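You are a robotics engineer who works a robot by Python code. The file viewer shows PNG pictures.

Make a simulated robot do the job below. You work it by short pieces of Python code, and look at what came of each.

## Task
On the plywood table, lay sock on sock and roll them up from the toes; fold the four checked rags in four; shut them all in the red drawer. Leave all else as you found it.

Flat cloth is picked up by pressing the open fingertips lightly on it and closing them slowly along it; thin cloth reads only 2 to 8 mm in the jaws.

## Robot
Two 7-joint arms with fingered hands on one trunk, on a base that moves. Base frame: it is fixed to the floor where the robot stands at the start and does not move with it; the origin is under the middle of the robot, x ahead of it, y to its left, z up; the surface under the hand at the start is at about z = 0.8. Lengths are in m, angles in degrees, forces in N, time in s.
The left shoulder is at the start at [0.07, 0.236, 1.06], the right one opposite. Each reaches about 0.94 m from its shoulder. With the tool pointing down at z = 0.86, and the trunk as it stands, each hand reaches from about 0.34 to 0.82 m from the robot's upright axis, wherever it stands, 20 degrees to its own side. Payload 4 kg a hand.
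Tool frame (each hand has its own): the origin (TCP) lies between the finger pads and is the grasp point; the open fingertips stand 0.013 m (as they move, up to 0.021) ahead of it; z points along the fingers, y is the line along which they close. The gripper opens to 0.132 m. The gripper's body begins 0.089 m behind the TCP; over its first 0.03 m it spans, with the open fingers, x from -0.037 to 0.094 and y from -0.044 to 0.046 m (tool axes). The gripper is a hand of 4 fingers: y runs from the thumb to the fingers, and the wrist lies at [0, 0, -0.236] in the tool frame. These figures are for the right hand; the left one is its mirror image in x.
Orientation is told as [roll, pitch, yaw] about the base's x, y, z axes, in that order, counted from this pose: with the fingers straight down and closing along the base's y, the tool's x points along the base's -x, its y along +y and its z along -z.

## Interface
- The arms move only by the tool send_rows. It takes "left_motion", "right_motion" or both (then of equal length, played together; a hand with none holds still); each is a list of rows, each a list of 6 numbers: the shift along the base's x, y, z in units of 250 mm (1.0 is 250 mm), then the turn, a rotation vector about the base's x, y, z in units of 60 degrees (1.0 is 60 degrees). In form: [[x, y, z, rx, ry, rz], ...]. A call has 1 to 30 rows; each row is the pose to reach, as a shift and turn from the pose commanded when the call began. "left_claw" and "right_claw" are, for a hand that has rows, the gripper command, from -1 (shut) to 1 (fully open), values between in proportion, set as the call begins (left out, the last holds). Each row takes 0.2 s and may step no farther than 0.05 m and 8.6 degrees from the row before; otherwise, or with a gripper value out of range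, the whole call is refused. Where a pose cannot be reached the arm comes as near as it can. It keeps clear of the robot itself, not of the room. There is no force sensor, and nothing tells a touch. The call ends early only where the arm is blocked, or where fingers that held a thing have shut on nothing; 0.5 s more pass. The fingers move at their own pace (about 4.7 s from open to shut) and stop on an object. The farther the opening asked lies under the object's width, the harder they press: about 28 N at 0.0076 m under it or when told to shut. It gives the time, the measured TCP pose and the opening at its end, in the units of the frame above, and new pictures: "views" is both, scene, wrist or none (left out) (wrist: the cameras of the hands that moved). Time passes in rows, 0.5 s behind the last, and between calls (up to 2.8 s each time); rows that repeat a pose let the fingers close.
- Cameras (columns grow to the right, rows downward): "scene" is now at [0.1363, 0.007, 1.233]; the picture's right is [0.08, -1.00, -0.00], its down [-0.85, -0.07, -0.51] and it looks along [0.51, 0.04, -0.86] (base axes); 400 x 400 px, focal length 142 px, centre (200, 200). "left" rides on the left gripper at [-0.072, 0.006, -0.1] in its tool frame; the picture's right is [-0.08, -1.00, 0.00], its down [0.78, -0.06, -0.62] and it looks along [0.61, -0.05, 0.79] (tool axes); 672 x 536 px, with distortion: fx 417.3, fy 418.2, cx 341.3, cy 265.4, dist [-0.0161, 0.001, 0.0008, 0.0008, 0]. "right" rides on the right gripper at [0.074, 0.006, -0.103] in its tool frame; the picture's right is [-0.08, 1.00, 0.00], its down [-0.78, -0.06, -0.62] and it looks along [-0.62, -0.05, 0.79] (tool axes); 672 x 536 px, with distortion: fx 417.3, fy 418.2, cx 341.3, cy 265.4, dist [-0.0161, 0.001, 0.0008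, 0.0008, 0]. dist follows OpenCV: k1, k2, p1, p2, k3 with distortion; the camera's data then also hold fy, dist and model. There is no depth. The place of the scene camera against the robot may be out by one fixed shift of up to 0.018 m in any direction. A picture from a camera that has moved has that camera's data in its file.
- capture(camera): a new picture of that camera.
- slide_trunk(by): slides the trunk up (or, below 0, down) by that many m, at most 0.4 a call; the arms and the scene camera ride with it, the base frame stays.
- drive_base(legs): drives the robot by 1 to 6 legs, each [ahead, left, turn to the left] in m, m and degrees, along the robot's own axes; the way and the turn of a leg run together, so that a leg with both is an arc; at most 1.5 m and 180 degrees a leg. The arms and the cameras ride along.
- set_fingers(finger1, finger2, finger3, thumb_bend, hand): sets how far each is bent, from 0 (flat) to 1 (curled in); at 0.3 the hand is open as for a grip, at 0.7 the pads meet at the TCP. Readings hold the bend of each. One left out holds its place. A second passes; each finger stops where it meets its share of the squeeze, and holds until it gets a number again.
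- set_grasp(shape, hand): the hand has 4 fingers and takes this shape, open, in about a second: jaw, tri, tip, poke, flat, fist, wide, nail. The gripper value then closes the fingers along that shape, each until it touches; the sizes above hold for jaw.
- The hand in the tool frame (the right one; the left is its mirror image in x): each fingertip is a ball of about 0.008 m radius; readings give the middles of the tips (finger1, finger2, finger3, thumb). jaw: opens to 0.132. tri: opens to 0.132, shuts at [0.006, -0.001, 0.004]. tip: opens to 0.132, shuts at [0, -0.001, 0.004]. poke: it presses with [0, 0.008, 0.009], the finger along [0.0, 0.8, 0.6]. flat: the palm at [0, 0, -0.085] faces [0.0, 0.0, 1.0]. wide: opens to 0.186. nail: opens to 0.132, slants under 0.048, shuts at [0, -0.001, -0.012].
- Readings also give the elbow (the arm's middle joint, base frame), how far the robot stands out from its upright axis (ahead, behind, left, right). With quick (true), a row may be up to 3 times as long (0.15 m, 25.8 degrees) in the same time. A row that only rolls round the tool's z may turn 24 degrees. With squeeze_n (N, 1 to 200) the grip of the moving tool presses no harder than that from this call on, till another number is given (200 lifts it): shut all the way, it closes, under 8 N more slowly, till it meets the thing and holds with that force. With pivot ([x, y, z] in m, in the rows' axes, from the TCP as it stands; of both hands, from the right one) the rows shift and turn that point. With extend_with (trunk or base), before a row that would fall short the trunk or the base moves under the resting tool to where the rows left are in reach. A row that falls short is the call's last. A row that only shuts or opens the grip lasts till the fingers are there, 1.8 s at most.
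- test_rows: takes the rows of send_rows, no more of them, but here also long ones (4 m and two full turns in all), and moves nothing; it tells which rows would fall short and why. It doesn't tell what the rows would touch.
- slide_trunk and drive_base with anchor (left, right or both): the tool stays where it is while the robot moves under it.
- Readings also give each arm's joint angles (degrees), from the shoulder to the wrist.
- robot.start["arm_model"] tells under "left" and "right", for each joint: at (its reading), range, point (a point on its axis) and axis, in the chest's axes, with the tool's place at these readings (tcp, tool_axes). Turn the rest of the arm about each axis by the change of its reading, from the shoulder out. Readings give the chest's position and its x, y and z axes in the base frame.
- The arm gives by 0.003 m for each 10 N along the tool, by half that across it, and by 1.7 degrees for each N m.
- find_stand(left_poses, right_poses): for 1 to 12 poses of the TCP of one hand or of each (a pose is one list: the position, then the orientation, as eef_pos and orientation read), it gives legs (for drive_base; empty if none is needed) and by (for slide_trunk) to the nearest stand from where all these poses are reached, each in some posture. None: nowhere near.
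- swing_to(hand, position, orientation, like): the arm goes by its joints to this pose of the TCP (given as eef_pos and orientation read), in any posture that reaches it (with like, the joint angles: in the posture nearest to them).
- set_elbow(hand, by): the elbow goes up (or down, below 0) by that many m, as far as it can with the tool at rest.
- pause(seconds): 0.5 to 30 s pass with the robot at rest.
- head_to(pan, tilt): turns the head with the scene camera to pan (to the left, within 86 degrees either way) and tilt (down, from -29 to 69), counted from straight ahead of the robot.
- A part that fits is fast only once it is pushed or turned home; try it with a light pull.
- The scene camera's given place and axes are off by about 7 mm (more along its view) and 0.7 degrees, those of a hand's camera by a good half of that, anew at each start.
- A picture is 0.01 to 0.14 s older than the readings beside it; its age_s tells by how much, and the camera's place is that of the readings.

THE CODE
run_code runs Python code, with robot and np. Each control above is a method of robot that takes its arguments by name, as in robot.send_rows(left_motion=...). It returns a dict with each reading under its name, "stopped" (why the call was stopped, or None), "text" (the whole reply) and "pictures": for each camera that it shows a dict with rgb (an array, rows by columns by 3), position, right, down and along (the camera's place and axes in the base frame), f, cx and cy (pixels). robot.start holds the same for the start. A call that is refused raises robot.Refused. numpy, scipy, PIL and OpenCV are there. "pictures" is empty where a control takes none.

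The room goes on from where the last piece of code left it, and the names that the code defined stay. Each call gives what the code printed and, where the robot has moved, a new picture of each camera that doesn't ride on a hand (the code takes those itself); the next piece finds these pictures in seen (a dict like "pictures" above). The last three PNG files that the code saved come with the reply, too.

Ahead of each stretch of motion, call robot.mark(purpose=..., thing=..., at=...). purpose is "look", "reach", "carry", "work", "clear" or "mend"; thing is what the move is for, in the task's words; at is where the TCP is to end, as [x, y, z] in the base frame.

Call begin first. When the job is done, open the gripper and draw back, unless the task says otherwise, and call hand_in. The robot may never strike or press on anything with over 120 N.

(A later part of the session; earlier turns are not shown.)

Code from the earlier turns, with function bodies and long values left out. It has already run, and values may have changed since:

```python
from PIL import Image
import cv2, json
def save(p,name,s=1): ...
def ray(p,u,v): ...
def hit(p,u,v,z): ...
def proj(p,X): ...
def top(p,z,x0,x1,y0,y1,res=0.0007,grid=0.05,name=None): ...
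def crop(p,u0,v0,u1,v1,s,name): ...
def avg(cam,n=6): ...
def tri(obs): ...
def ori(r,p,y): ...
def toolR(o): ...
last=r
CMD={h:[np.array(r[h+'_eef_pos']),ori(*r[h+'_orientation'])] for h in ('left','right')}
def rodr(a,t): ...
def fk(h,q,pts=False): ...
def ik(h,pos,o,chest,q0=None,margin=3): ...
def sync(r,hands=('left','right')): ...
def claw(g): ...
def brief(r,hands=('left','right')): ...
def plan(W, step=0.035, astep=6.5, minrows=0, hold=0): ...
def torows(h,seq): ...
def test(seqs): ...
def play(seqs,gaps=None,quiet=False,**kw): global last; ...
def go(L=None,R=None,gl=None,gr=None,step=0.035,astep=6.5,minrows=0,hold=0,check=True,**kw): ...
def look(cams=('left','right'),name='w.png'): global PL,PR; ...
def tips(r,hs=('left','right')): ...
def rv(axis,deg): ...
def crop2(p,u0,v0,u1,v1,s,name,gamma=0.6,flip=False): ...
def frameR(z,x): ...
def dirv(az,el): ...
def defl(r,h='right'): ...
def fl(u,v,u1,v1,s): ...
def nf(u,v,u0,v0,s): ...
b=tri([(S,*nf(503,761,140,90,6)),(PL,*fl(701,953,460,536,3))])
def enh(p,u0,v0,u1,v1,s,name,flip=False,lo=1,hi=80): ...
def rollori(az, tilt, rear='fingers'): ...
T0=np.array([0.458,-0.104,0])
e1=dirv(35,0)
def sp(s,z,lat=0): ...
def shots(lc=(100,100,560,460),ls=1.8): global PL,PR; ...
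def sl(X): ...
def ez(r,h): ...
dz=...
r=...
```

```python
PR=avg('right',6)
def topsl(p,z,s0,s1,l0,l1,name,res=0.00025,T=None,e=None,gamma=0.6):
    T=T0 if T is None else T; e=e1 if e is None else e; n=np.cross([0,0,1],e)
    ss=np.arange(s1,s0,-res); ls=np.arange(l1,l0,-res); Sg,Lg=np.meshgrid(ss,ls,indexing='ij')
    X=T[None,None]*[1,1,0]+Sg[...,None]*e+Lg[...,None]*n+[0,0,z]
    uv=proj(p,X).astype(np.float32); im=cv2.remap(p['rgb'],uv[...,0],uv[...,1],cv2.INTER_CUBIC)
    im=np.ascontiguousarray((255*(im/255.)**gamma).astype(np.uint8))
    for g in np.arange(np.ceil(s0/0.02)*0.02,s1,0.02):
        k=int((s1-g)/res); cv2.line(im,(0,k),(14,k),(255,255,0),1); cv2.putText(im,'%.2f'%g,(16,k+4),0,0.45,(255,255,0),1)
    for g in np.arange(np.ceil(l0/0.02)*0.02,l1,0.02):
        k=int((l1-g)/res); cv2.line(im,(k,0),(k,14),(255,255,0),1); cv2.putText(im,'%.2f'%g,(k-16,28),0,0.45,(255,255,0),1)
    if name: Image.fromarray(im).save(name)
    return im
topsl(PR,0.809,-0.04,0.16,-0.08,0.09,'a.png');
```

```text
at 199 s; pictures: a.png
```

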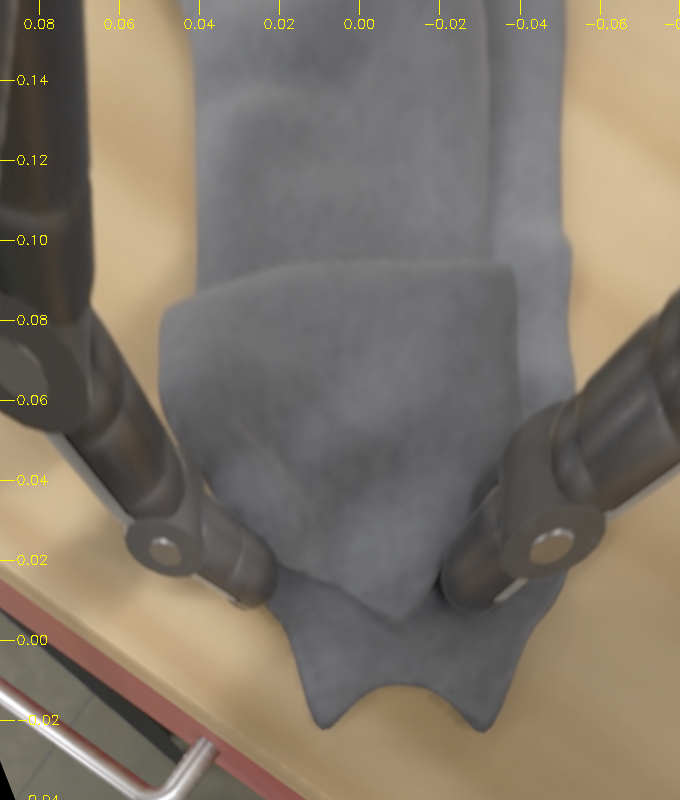

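```python
r=go(R=[(sp(0.012,0.833,0.004),None),(sp(0.034,0.833,0.006),None),(sp(0.036,0.8168,0.006),None)],gr=0.028,step=0.008)
r=go(R=[(sp(0.034,0.8155,0.005),None),(sp(0.006,0.8152,-0.002),None)],step=0.006)
PR=avg('right',3); a=topsl(PR,0.809,-0.05,0.13,-0.08,0.09,'a.png')
```

```text
right [ 0.483  -0.0779  0.8191] [0.2, 0.0, 35.2] err [-1.   0.5  2.3] gap 0.0282 q [106.5, 19.7, -117.7, 130.1, -63.2, -1.7, 71.0]
right [ 0.4646 -0.1005  0.8183] [-0.1, -0.3, 35.3] err [0.5 1.7 3.1] gap 0.028 q [106.7, 22.9, -118.8, 135.2, -63.6, -4.5, 72.1]
at 203 s; pictures: scene, a.png
```

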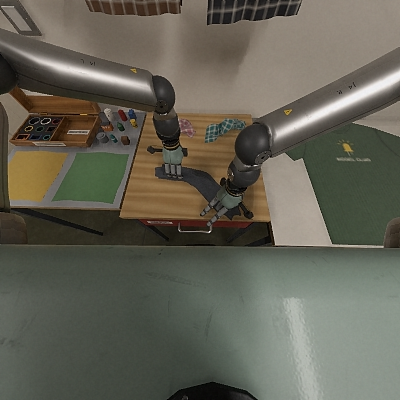

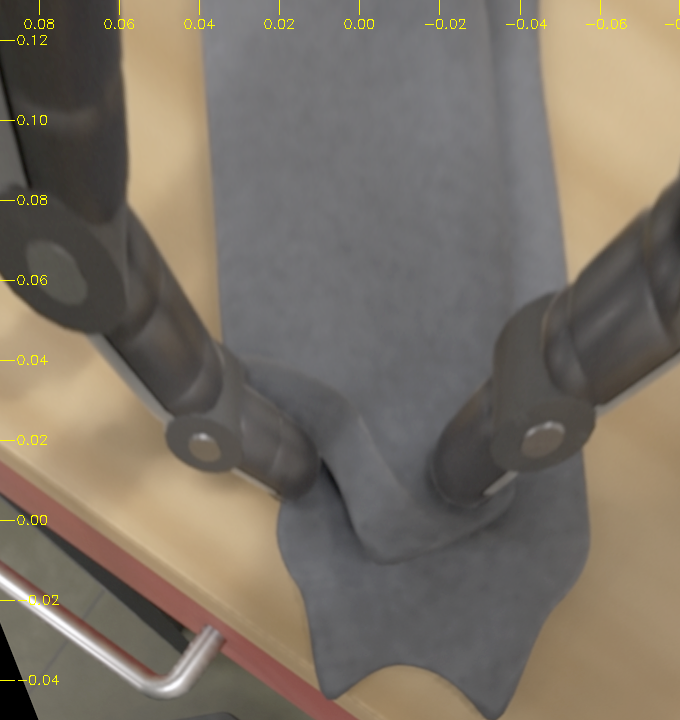

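```python
robot.mark(purpose="reach",thing="the toe tip",at=list(sp(-0.02,0.816,-0.014)))
r=go(R=[(sp(0.004,0.828,-0.002),None),(sp(-0.018,0.832,-0.012),None)],gr=0.035,step=0.008)
PR=avg('right',3); a=topsl(PR,0.805,-0.07,0.11,-0.08,0.07,'a.png')
```

```text
right [ 0.449  -0.1239  0.8328] [0.1, 0.0, 35.2] err [-1.1  0.3  0.8] gap 0.036 q [109.6, 27.1, -119.3, 140.5, -63.8, -3.8, 72.9]
at 204 s; pictures: scene, a.png
```

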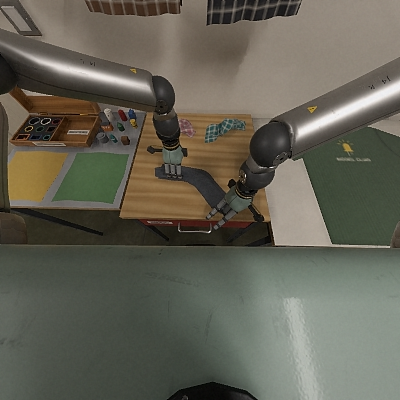

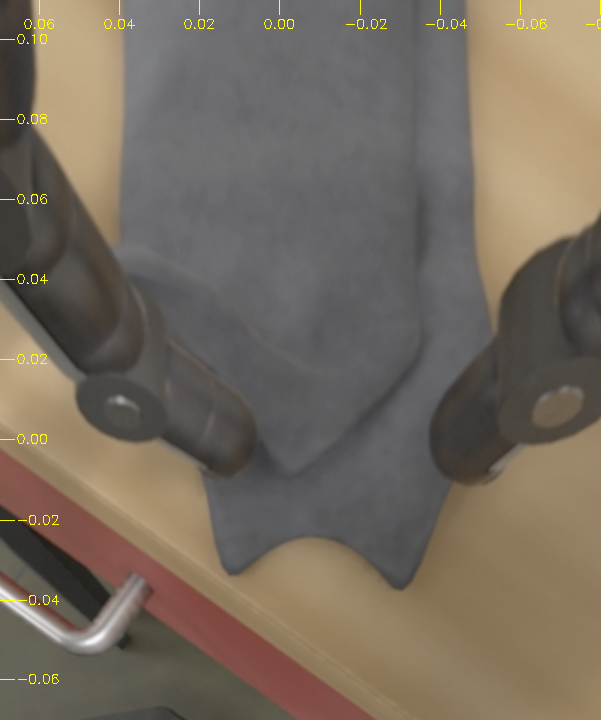

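```python
def tiltz(yaw,az,t): return rv(np.cross([0,0,1],dirv(az,0)),t)*ori(0,0,yaw)
print(test(plan({'right':[(sp(-0.008,0.8145,-0.009),None),(sp(0.0,0.85,-0.009),tiltz(35,35,25)),(sp(0.045,0.835,-0.009),tiltz(35,35,45))]})))
r=go(R=[(sp(-0.009,0.8146,-0.009),None)],gr=0.03,step=0.006)
r=go(R=[(None,None)],gr=0,hold=6,squeeze_n=8); tips(r,['right'])
A=robot.capture(camera='right')['pictures']['right']
robot.mark(purpose="work",thing="roll the socks up from the toes",at=list(sp(0.02,0.855,-0.009)))
r=go(R=[(sp(-0.003,0.838,-0.009),tiltz(35,35,12)),(sp(0.02,0.855,-0.009),tiltz(35,35,35))],step=0.012); tips(r,['right'])
PR=avg('right',3)
Image.fromarray((255*(np.hstack([A['rgb'],PR['rgb']])/255.)**0.6).astype(np.uint8)).save('w.png')
S=avg('scene',6); crop2(S,180,160,260,240,8,'a.png',0.7)
```

```text
right hand would fall short: row 8 (row 8: the arm would meet the other arm; short by 0.018 m and 5.0 degrees; the last pose is in reach with the trunk moved by -0.3 m; with extend_with the robot looks for a place from which the rows are in reach)
right [ 0.4548 -0.1168  0.8168] [0.1, 0.0, 35.2] err [-1.  -0.3  2.2] gap 0.0301 q [107.0, 25.3, -120.2, 137.7, -63.4, -5.7, 71.7]
right [ 0.4551 -0.1166  0.8177] [0.0, -0.1, 35.2] err [-0.7 -0.1  3.1] gap 0.0 q [107.1, 25.3, -120.1, 137.8, -63.4, -5.7, 71.8]
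   right bend [0.26, 0.7, 0.27, 0.7] tips [[78.1, 3.5], [6.3, 5.8], [78.1, 3.2], [-11.3, 4.1]]
right [ 0.4784 -0.0997  0.856 ] [0.1, 35.1, 35.0] err [-1.1  0.2  1. ] gap 0.0 q [110.1, 2.8, -125.3, 103.1, -73.2, 42.5, 53.2]
   right bend [0.26, 0.7, 0.27, 0.7] tips [[78.1, 3.5], [7.0, 6.8], [77.5, 2.5], [-11.3, 4.1]]
at 211 s; pictures: scene, w.png, a.png
```

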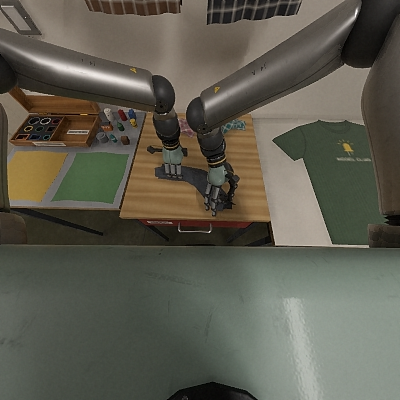

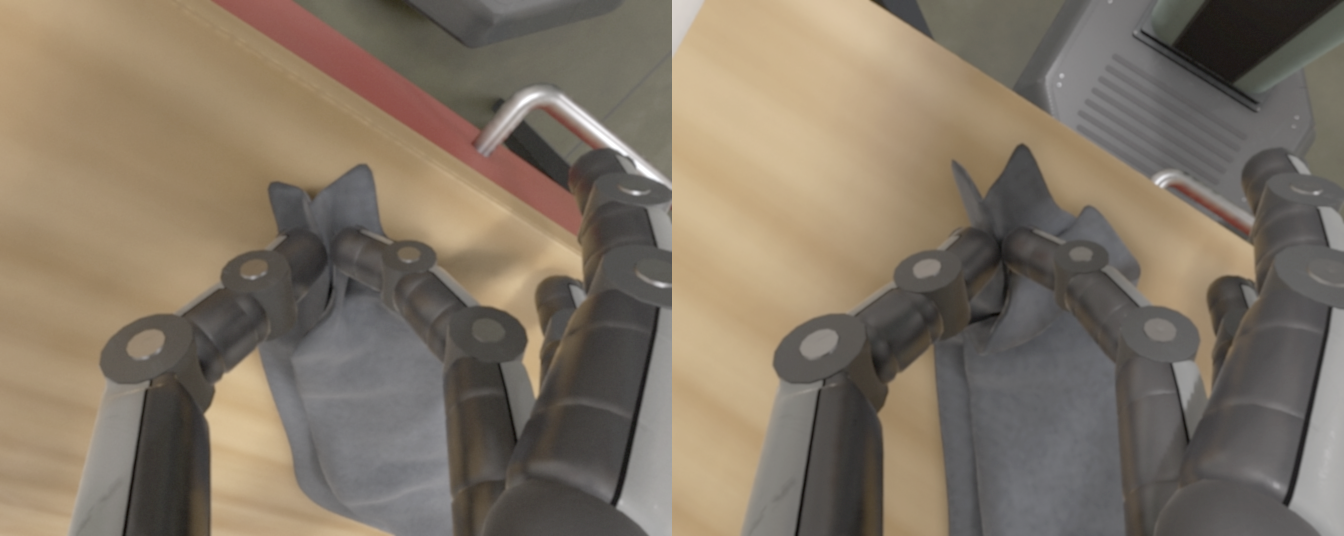

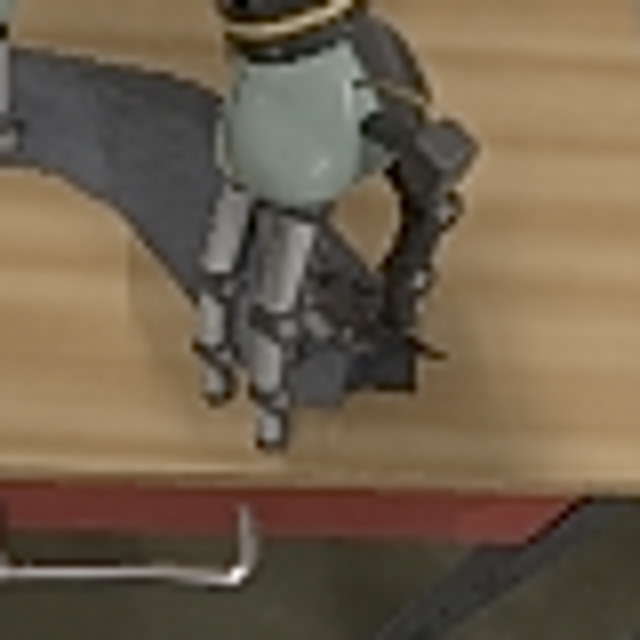

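```python
print(test(plan({'right':[([0.464,-0.108,0.918],tiltz(35,35,-12))]})))
r=go(R=[([0.470,-0.103,0.90],tiltz(35,35,10)),([0.464,-0.108,0.918],tiltz(35,35,-8))],step=0.012); tips(r,['right'])
shots((100,176,560,536))
S=avg('scene',6); crop2(S,160,140,270,240,7,'a.png',0.7)
```

```text
right hand would fall short: row 8 (row 8: joint 4, 5 at its end (1 is at the shoulder); short by 0.009 m and 6.0 degrees; the last pose is in reach with the trunk moved by 0.1 m; with extend_with the robot looks for a place from which the rows are in reach)
right [ 0.4649 -0.1067  0.9173] [0.0, -5.4, 34.9] err [ 0.9  1.3 -0.7] gap 0.0 q [102.7, 33.1, -90.6, 144.3, -83.8, 6.0, 76.9]
   right bend [0.26, 0.7, 0.27, 0.7] tips [[78.1, 3.5], [6.2, 6.4], [78.2, 2.3], [-11.3, 4.1]]
at 213 s; pictures: scene, w.png, a.png
```

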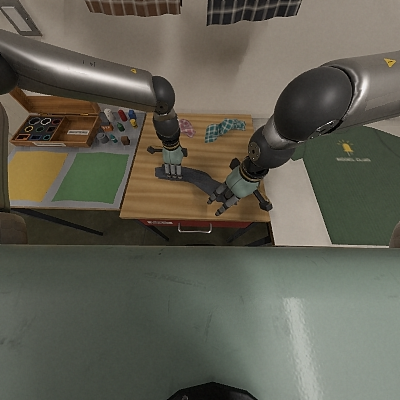

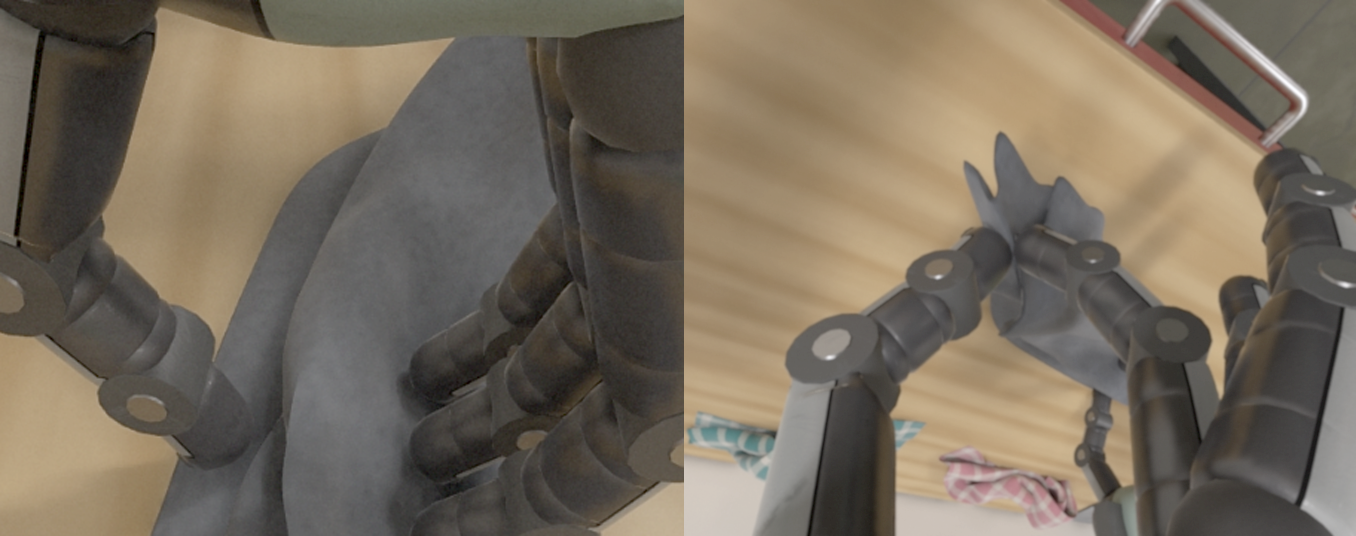

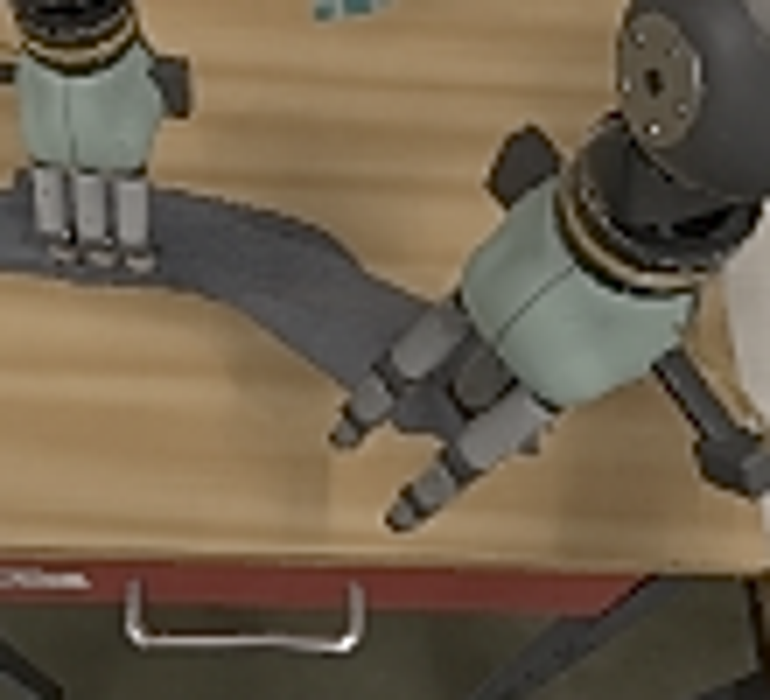

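```python
sync(last,['right']); CMD['right'][0]=CMD['right'][0]+[0.001,0,-0.001]
r=go(R=[(sp(0.002,0.875,-0.012),tiltz(35,35,8)),(sp(0.008,0.845,-0.012),tiltz(35,35,22))],step=0.014)
oLw=rv([1,0,0],-42)*ori(0,0,90); oLw=rv([0,0,1],5)*oLw
r=go(L=[([0.63,0.125,0.85],None),([0.55,0.14,0.87],rv([1,0,0],-25)*ori(0,0,88)),([0.47,0.11,0.85],oLw)],R=[(None,None),(None,None),(sp(0.016,0.842,-0.012),tiltz(35,35,45))],gl=0.12,step=0.025)
shots((170,150,500,420))
```

```text
right [ 0.4696 -0.1093  0.8459] [-0.1, 22.0, 34.8] err [-1.8 -0.1  0.9] gap 0.0 q [106.9, 15.3, -116.3, 117.6, -73.7, 24.3, 62.2]
left [0.4683 0.1106 0.8511] [0.0, 41.8, 95.2] err [-1.7  0.6  1.1] gap 0.1194 q [93.3, 72.9, -117.4, 140.5, -34.4, -0.8, -26.7]
right [ 0.4764 -0.1043  0.843 ] [-0.1, 45.2, 35.0] err [-1.6  0.4  1. ] gap 0.0 q [108.4, -7.0, -135.2, 93.1, -73.2, 53.9, 45.3]
at 218 s; pictures: scene, w.png
```

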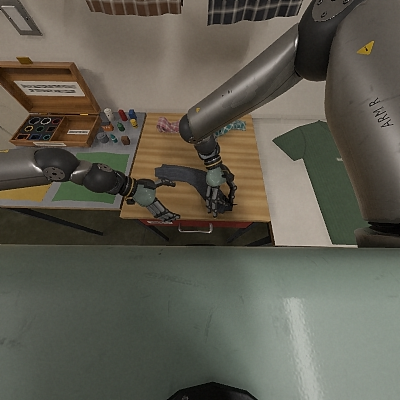

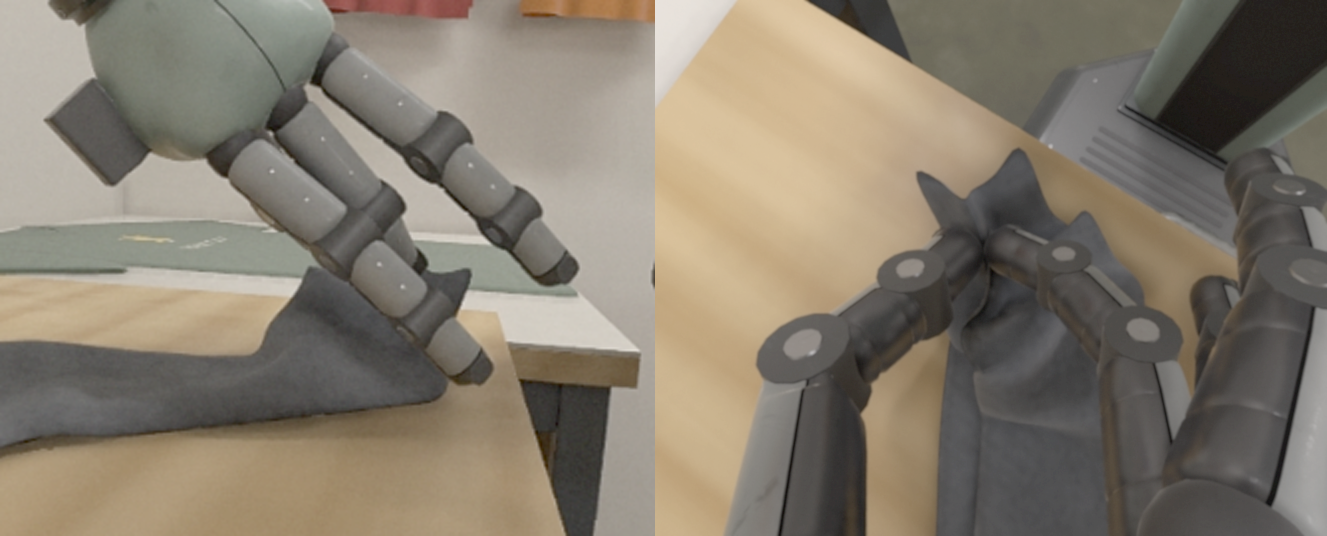

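```python
robot.mark(purpose="mend",thing="the toes, to the table's edge",at=[0.425,-0.135,0.822])
r=go(R=[(sp(0.0,0.838,-0.012),tiltz(35,35,15))],step=0.012)
r=robot.drive_base(legs=[[-0.10,0,0]],anchor="both"); last=r; brief(r); print(r['robot x, y, heading'],r['chest position'])
def resync(r):
    sync(r)
    for h in CMD: CMD[h][0]=CMD[h][0]+[0.0015,0,-0.0012]
resync(r)
r=go(R=[([0.445,-0.122,0.83],tiltz(28,28,5)),([0.420,-0.130,0.820],tiltz(22,22,0))],step=0.01)
shots((170,150,500,420))
S=avg('scene',6); top(S,0.803,0.35,0.72,-0.22,0.25,res=0.0005,name='a.png')
```

```text
right [ 0.4626 -0.1148  0.8398] [-0.1, 15.3, 35.0] err [-2.3 -1.   1.8] gap 0.0 q [114.5, 16.0, -124.4, 125.9, -60.6, 18.5, 67.9]
left [0.4683 0.1109 0.8507] [0.1, 41.8, 95.4] err [-1.7  0.9  0.7] gap 0.1194 q [94.3, 62.9, -114.2, 123.6, -34.3, 9.4, -26.0]
right [ 0.4633 -0.114   0.839 ] [-0.1, 15.1, 35.0] err [-1.6 -0.2  1. ] gap 0.0 q [114.0, 12.8, -128.8, 106.6, -61.8, 25.6, 52.1]
[0.0279, 0.0016, -0.2] [0.0331, 0.0011, 1.1809]
right [ 0.4181 -0.13    0.8218] [0.1, 0.0, 21.9] err [-1.9 -0.   1.8] gap 0.0 q [113.3, 26.5, -127.5, 128.6, -56.7, 0.7, 73.6]
at 224 s; pictures: scene, w.png, a.png
```

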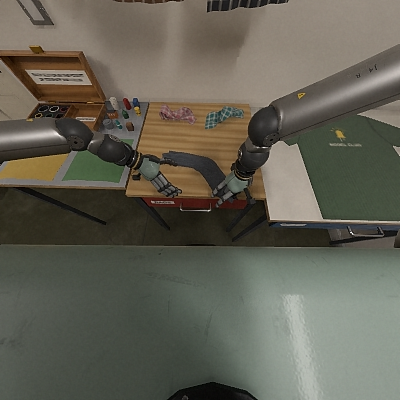

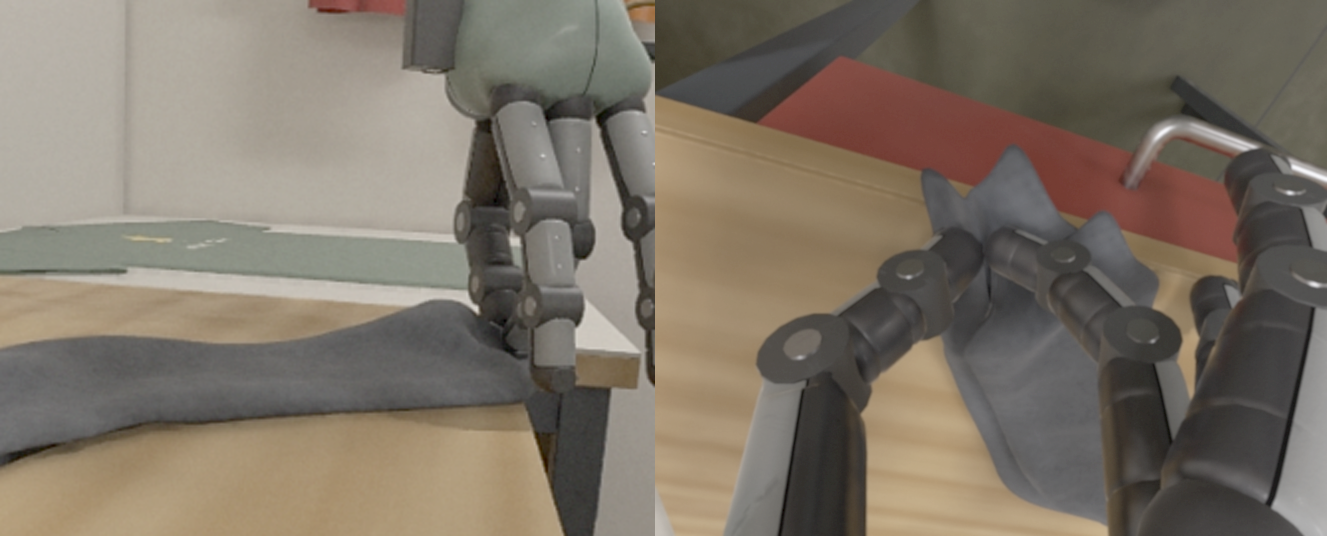

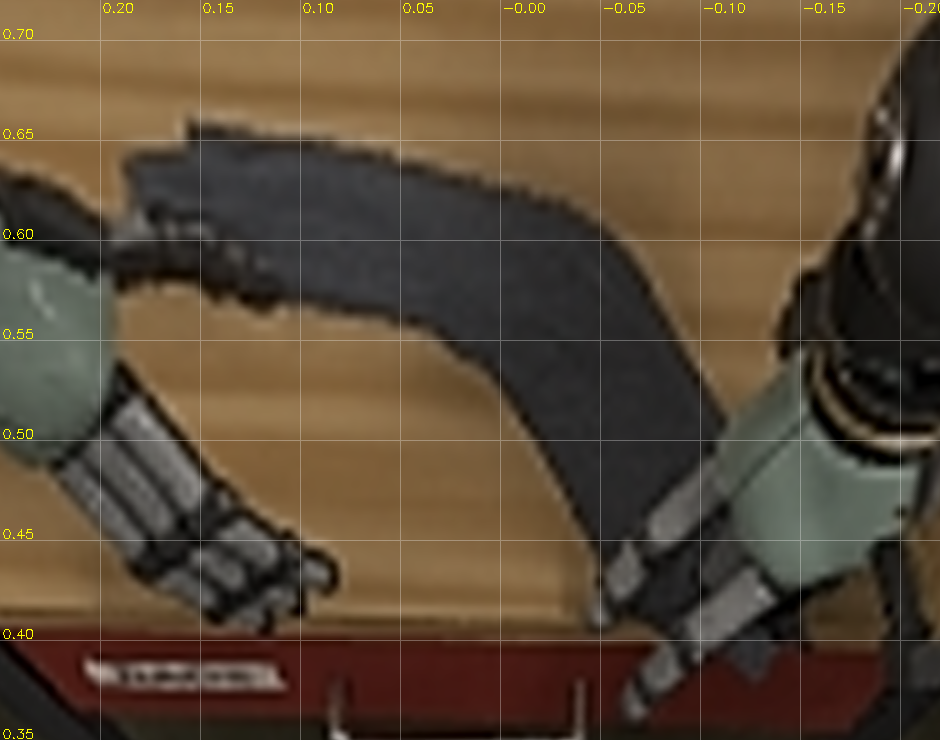

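```python
r=robot.set_grasp(shape="jaw",hand="right")
robot.mark(purpose="reach",thing="the toes of both socks",at=[0.405,-0.128,0.85])
r=go(R=[([0.42,-0.13,0.85],tiltz(40,25,0)),([0.405,-0.128,0.862],rollori(24,-10))],gr=0.06,minrows=14)
shots((90,150,420,420))
T0=np.array([0.418,-0.12,0]); e1=dirv(24,0)
topsl(PR,0.808,-0.06,0.12,-0.08,0.08,'a.png');
```

```text
right [ 0.4034 -0.1277  0.8639] [-10.2, -0.1, 114.1] err [-1.6  0.3  1.9] gap 0.0606 q [120.9, 30.0, -126.9, 141.4, -55.2, -8.1, -10.9]
at 229 s; pictures: scene, w.png, a.png
```

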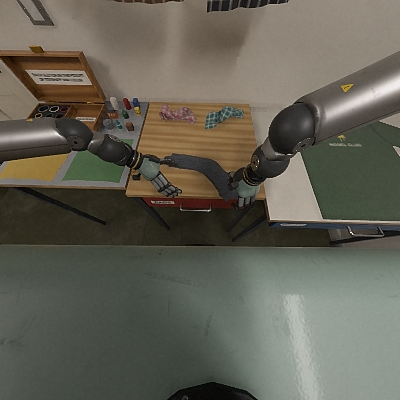

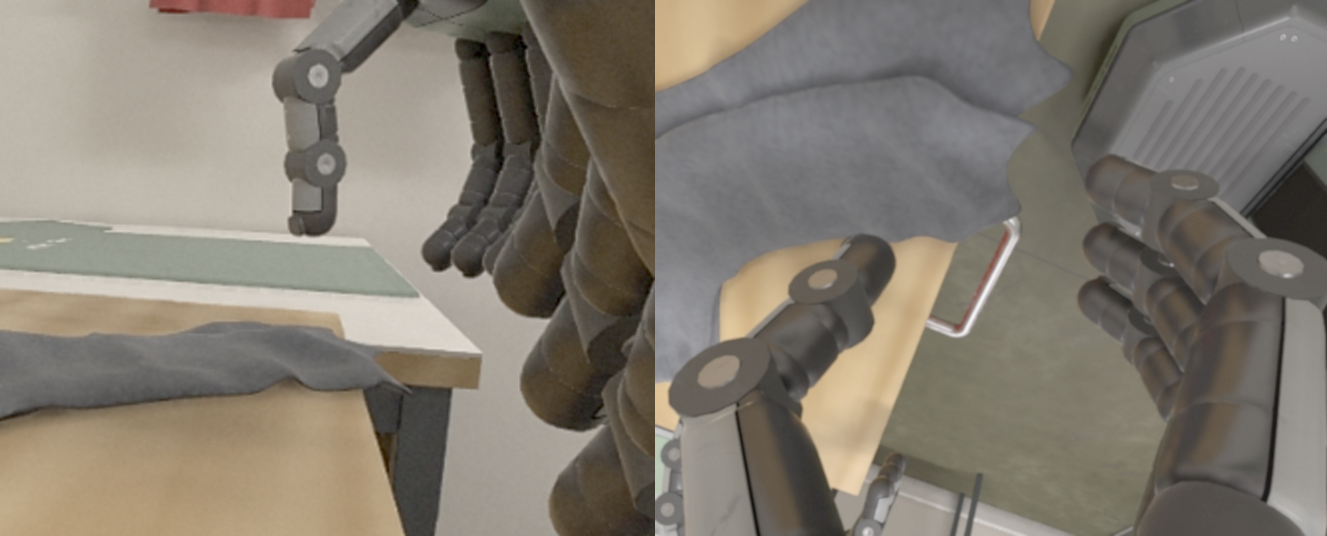

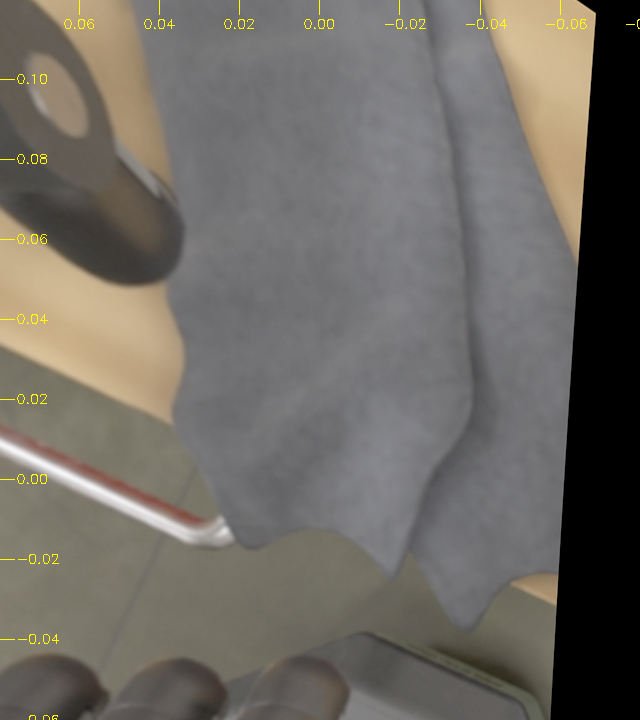

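```python
robot.mark(purpose="mend",thing="the lower sock's toe",at=list(sp(0.0135,0.815,-0.02)))
r=go(R=[(sp(0.0135,0.84,-0.02),ori(0,0,5))],gr=0.084,astep=10)
PR=avg('right',2); a=topsl(PR,0.806,-0.06,0.12,-0.11,0.07,None)
r=go(R=[(sp(0.0135,0.8148,-0.02),None)],step=0.007)
r=go(R=[(sp(0.0185,0.8148,-0.005),None)],gr=0.052,minrows=6)
PR=avg('right',2); b=topsl(PR,0.806,-0.06,0.12,-0.11,0.07,None)
Image.fromarray(np.hstack([a,b])).save('a.png')
```

```text
Traceback (most recent call last):
  File "code77", line 3, in <module>
    r=go(R=[(sp(0.0135,0.84,-0.02),ori(0,0,5))],gr=0.084,astep=10)
  File "code7", line 64, in go
    return play(seqs,gaps,**kw)
  File "code7", line 47, in play
    r=robot.send_rows(**args,**kw); last=r
Refused: row 1 steps farther than a row can; nothing moved
at 229 s; pictures: scene
```

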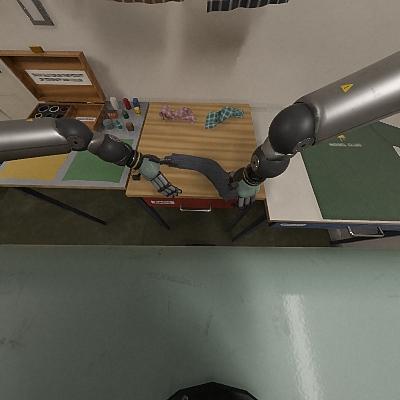

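```python
r=go(R=[(sp(0.0135,0.84,-0.02),ori(0,0,5))],gr=0.084,astep=8.3)
PR=avg('right',2); a=topsl(PR,0.806,-0.06,0.12,-0.11,0.07,None)
r=go(R=[(sp(0.0135,0.8148,-0.02),None)],step=0.007)
r=go(R=[(sp(0.0185,0.8148,-0.005),None)],gr=0.052,minrows=6)
PR=avg('right',2); b=topsl(PR,0.806,-0.06,0.12,-0.11,0.07,None)
Image.fromarray(np.hstack([a,b])).save('a.png')
```

```text
right [ 0.437  -0.133   0.8416] [-0.1, -0.2, 5.1] err [-1.5 -0.2  1.6] gap 0.0818 q [113.0, 29.1, -123.0, 126.5, -61.5, 3.7, 87.5]
right [ 0.4366 -0.1333  0.8168] [-0.2, -0.2, 5.1] err [-1.9 -0.5  2. ] gap 0.0818 q [109.7, 28.4, -124.3, 124.9, -60.4, 0.5, 86.5]
right [ 0.4353 -0.1177  0.8172] [-0.4, -0.3, 5.1] err [-1.6 -0.7  2.4] gap 0.0502 q [109.4, 25.4, -123.8, 124.1, -60.0, 0.7, 88.7]
at 236 s; pictures: scene, a.png
```

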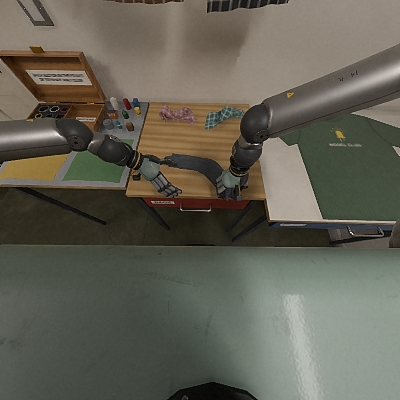

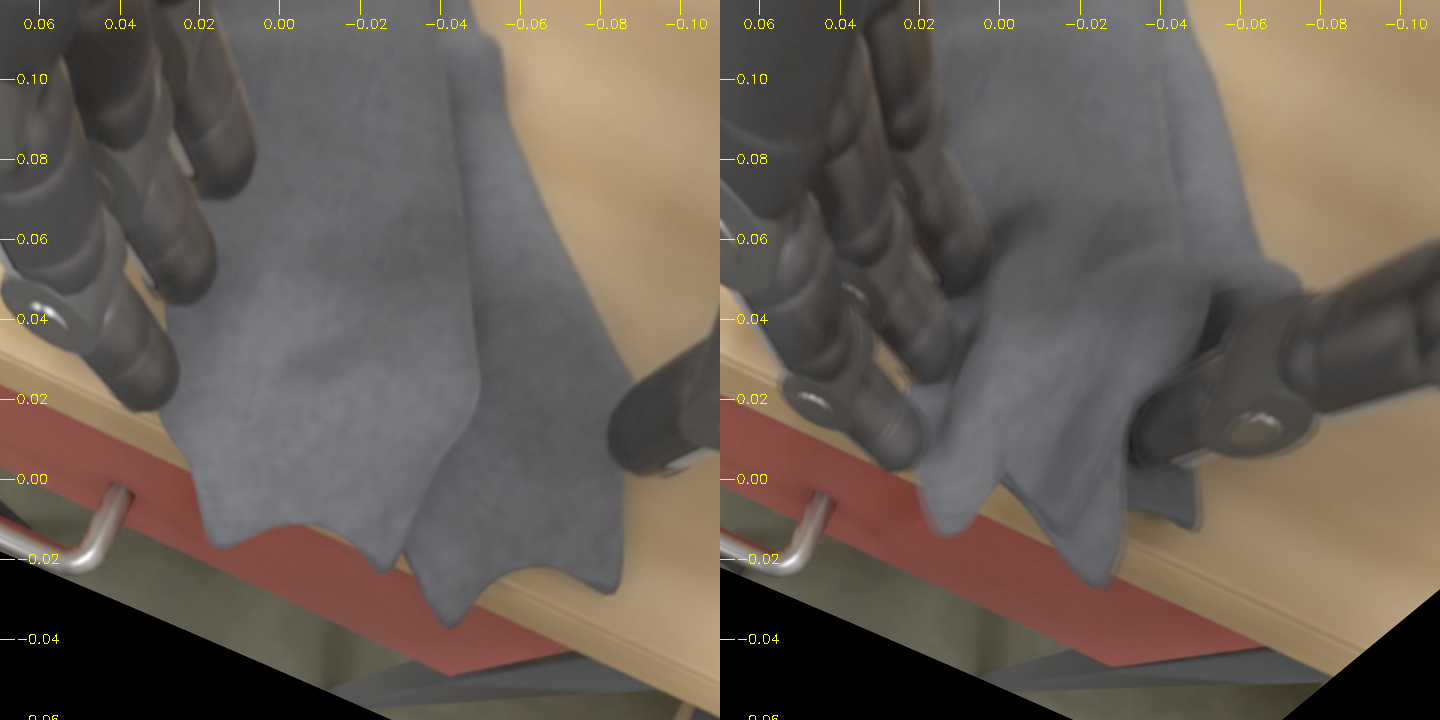

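```python
p=CMD['right'][0].copy()
robot.mark(purpose="reach",thing="the toes of both socks",at=[0.39,-0.135,0.85])
r=go(R=[(p+[-0.016,-0.003,0],None),(p+[-0.018,-0.004,0.03],None),([0.39,-0.135,0.858],rollori(18,-12))],step=[0.006,0.012,0.02],astep=8.3)
shots((90,150,420,420))
topsl(PR,0.808,-0.06,0.12,-0.08,0.08,'a.png');
```

```text
right [ 0.3904 -0.1347  0.8587] [-11.5, 0.0, 108.0] err [0.4 0.3 0.7] gap 0.0515 q [94.7, 38.4, -97.6, 144.3, -83.8, -13.4, -2.5]
at 241 s; pictures: scene, w.png, a.png
```

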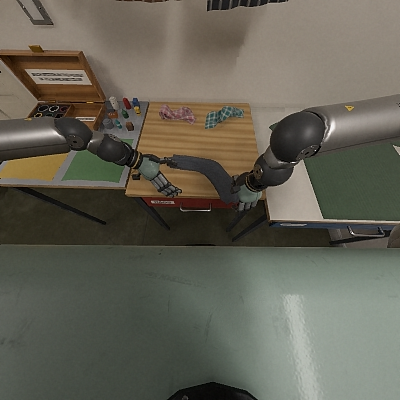

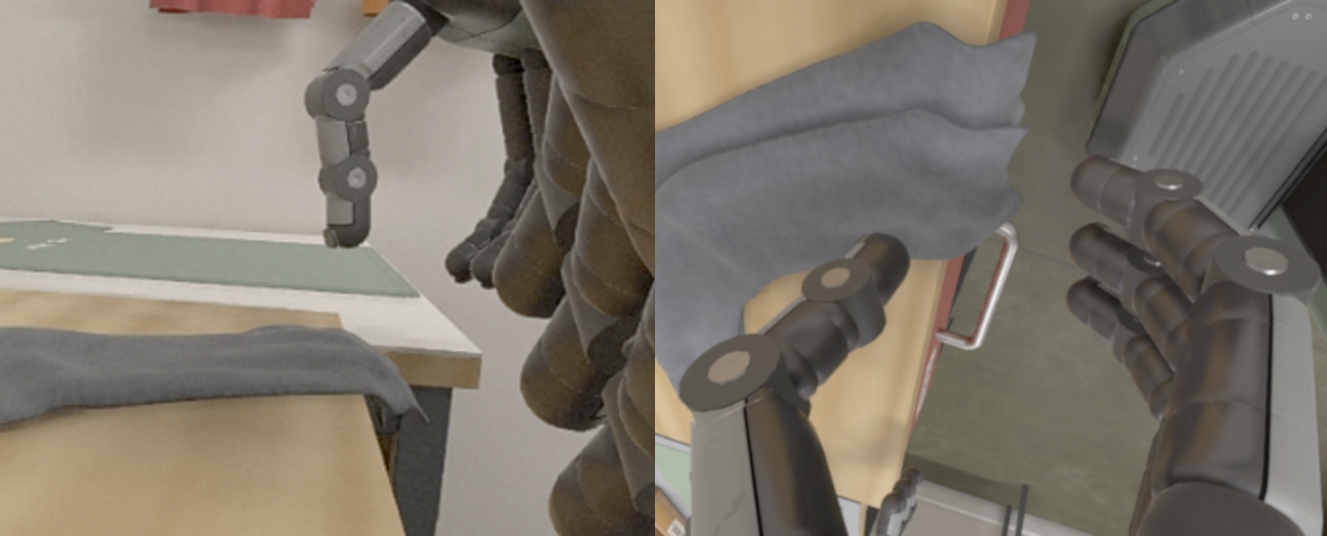

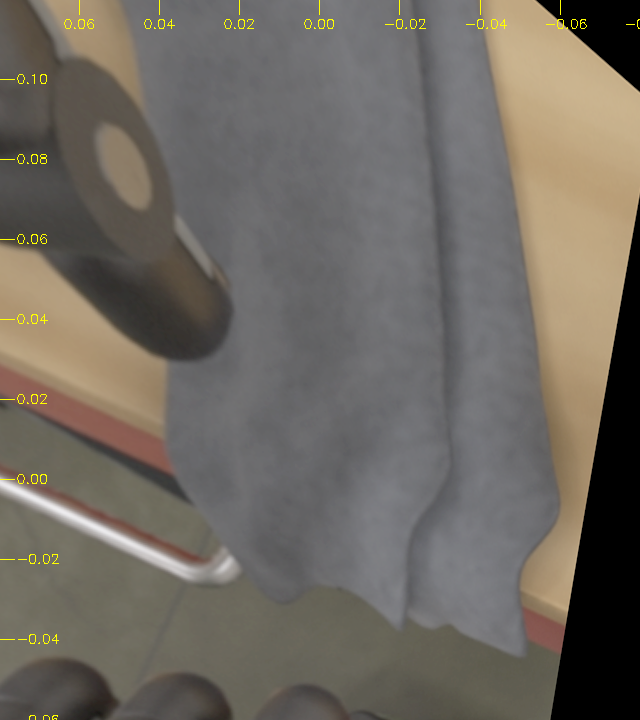

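```python
def tcp_for(ball,o,tip=(0,0.006,0.005)): return np.array(ball)-toolR(o)@np.array(tip)
oS=rollori(6,-24)
W=[(tcp_for([0.362,-0.140,0.80],rollori(8,-15)),rollori(8,-15)),(tcp_for([0.366,-0.140,0.764],oS),oS),(tcp_for([0.397,-0.138,0.765],oS),oS),(tcp_for([0.399,-0.138,0.80],oS),oS),(tcp_for([0.408,-0.136,0.817],rollori(15,-10)),rollori(15,-10))]
print(test(plan({'right':W},step=0.012)))
```

```text
right hand would fall short: row 1, 2, 3, 4, 5, 6, 7, 8 (row 1: joint 4, 5 at its end (1 is at the shoulder); short by 0.014 m and 2.0 degrees; another posture of the arm reaches the last pose; with extend_with the robot looks for a place from which the rows are in reach)
at 241 s; pictures: scene
```

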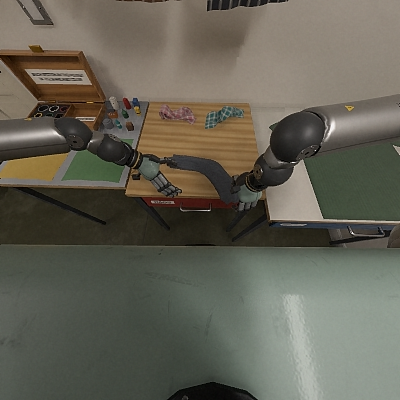

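```python
r=robot.drive_base(legs=[[-0.055,0,0]]); resync(r); last=r
r=robot.set_fingers(finger1=0.7,finger2=0.7,finger3=0.7,thumb_bend=0.0,hand="right"); tips(r,['right'])
r=go(R=W[:3],step=0.014)
shots((150,120,480,390))
```

```text
right bend [0.63, 0.62, 0.63, 0.41] tips [[17.1, 7.6], [20.5, 6.9], [18.0, 7.0], [-65.4, 1.9]]
right [ 0.3982 -0.1369  0.7741] [-24.5, -0.2, 96.1] err [-2.2  0.7  2.1] gap 0.083 q [92.2, 33.8, -119.0, 133.1, -67.1, -41.8, -0.8]
at 247 s; pictures: scene, w.png
```

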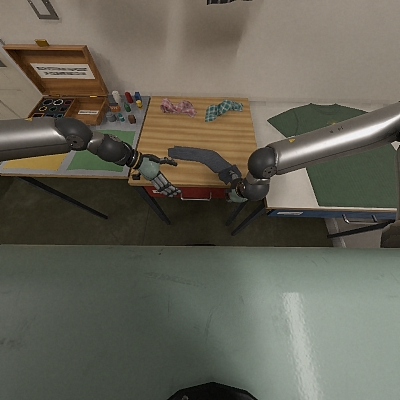

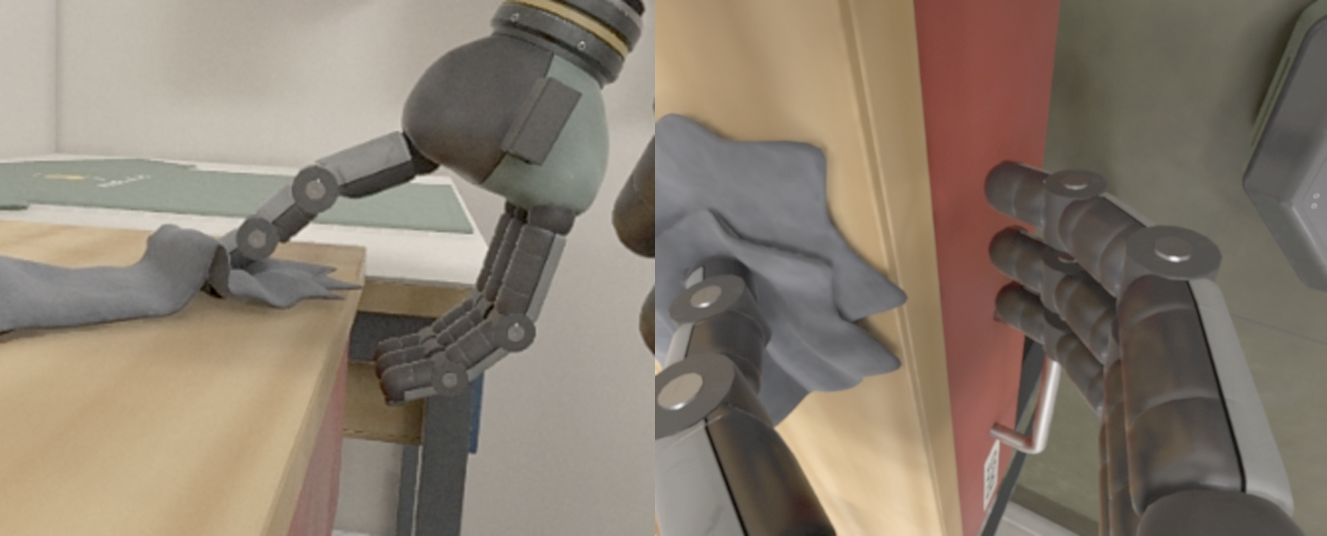

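```python
def balls(r,h):
    Rm=toolR(ori(*r[h+'_orientation'])); return (np.array(r[h+'_eef_pos'])+np.array(r[h+'_fingertips'])@Rm.T).round(4)
print(last['right_bend'],balls(last,'right'))
r=robot.capture(camera='left'); print(r.keys())
PL=avg('left',3); crop2(PL,230,170,450,320,4.5,'a.png',0.55,True)
```

```text
[0.7, 0.7, 0.7, 0.33] [[ 0.3956 -0.1611  0.7653]
 [ 0.3934 -0.137   0.7657]
 [ 0.3906 -0.1144  0.7668]
 [ 0.4749 -0.1292  0.8135]]
dict_keys(['stopped', 'text', 'taken', 'pictures'])
at 247 s; pictures: a.png
```

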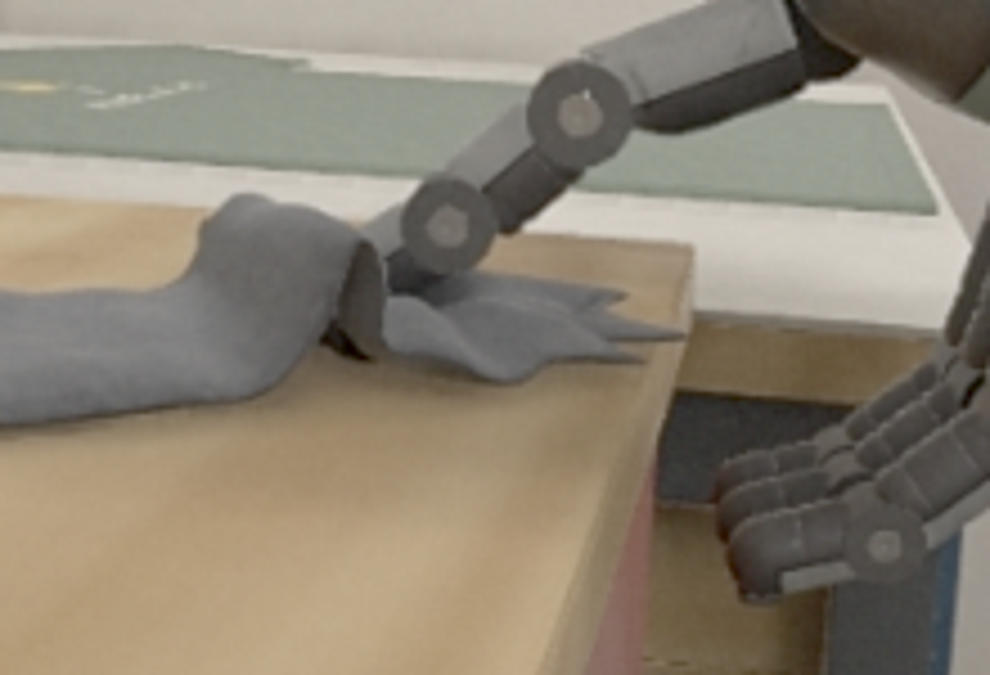

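```python
robot.mark(purpose="mend",thing="the toes, back over the edge",at=[0.36,-0.14,0.79])
p=CMD['right'][0].copy()
r=go(R=[(p+[-0.038,-0.006,0.0003],None),(p+[-0.042,-0.006,0.016],None)],step=0.007)
print(r['right_bend'],balls(r,'right'))
r=robot.set_fingers(thumb_bend=0.0,hand="right"); print(r['right_bend'])
if r['right_bend'][3]>0.1: r=robot.pause(seconds=1.2); print(r['right_bend'])
print(balls(r,'right'))
shots((150,120,480,390))
```

```text
right [ 0.3574 -0.1431  0.7898] [-24.1, -0.2, 96.0] err [-1.   0.5  1.8] gap 0.0963 q [94.6, 31.0, -120.6, 141.3, -73.5, -42.8, 12.3]
[0.7, 0.7, 0.7, 0.27] [[ 0.3547 -0.1673  0.781 ]
 [ 0.3526 -0.1432  0.7814]
 [ 0.3498 -0.1205  0.7825]
 [ 0.4424 -0.1346  0.8408]]
[0.7, 0.7, 0.7, 0.29]
[0.7, 0.7, 0.7, 0.21]
[[ 0.3548 -0.1673  0.7807]
 [ 0.3527 -0.1432  0.7811]
 [ 0.3498 -0.1206  0.7822]
 [ 0.4438 -0.1342  0.8413]]
at 251 s; pictures: scene, w.png
```

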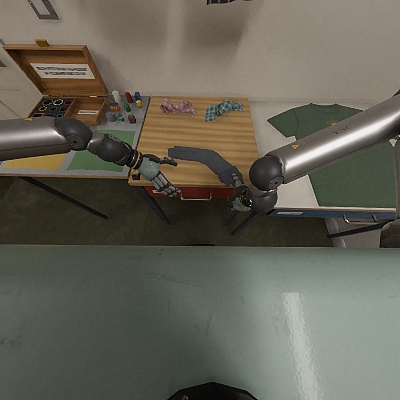

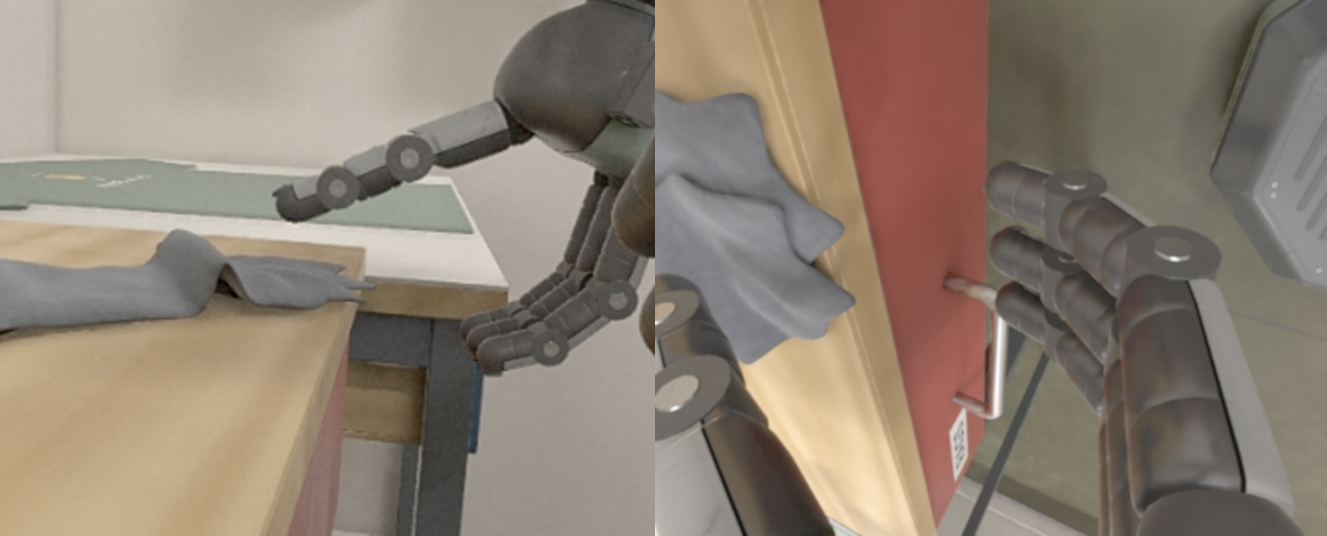

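```python
th=balls(r,'right')[3]; off=CMD['right'][0]-th   # commanded TCP for a wanted thumb ball
def T(x,y,z): return (np.array([x,y,z])+off,None)
r=go(R=[T(0.456,-0.130,0.828),T(0.456,-0.130,0.8132),T(0.428,-0.135,0.8130)],step=[0.01,0.006,0.006]); print(balls(r,'right'))
A=robot.capture(camera='left')['pictures']['left']; crop2(A,180,170,450,320,3.5,'a.png',0.55,True)
r=go(R=[T(0.428,-0.135,0.827),T(0.486,-0.130,0.828)],step=0.012); print(balls(r,'right'))
shots((150,120,480,390))
```

```text
right [ 0.3414 -0.1434  0.7613] [-24.1, -0.2, 96.1] err [-1.2  1.   1.6] gap 0.0976 q [89.3, 29.7, -122.9, 139.9, -73.0, -49.2, 12.7]
[[ 0.3387 -0.1676  0.7525]
 [ 0.3366 -0.1435  0.7529]
 [ 0.3337 -0.1209  0.754 ]
 [ 0.4275 -0.1344  0.8133]]
right [ 0.3998 -0.1388  0.7761] [-23.9, -0.2, 96.1] err [-0.8  0.6  1.4] gap 0.097 q [94.0, 34.0, -119.3, 133.6, -67.0, -39.8, -0.6]
[[ 0.3971 -0.163   0.7674]
 [ 0.395  -0.1389  0.7677]
 [ 0.3921 -0.1163  0.7688]
 [ 0.4861 -0.1298  0.8278]]
at 255 s; pictures: scene, a.png, w.png
```

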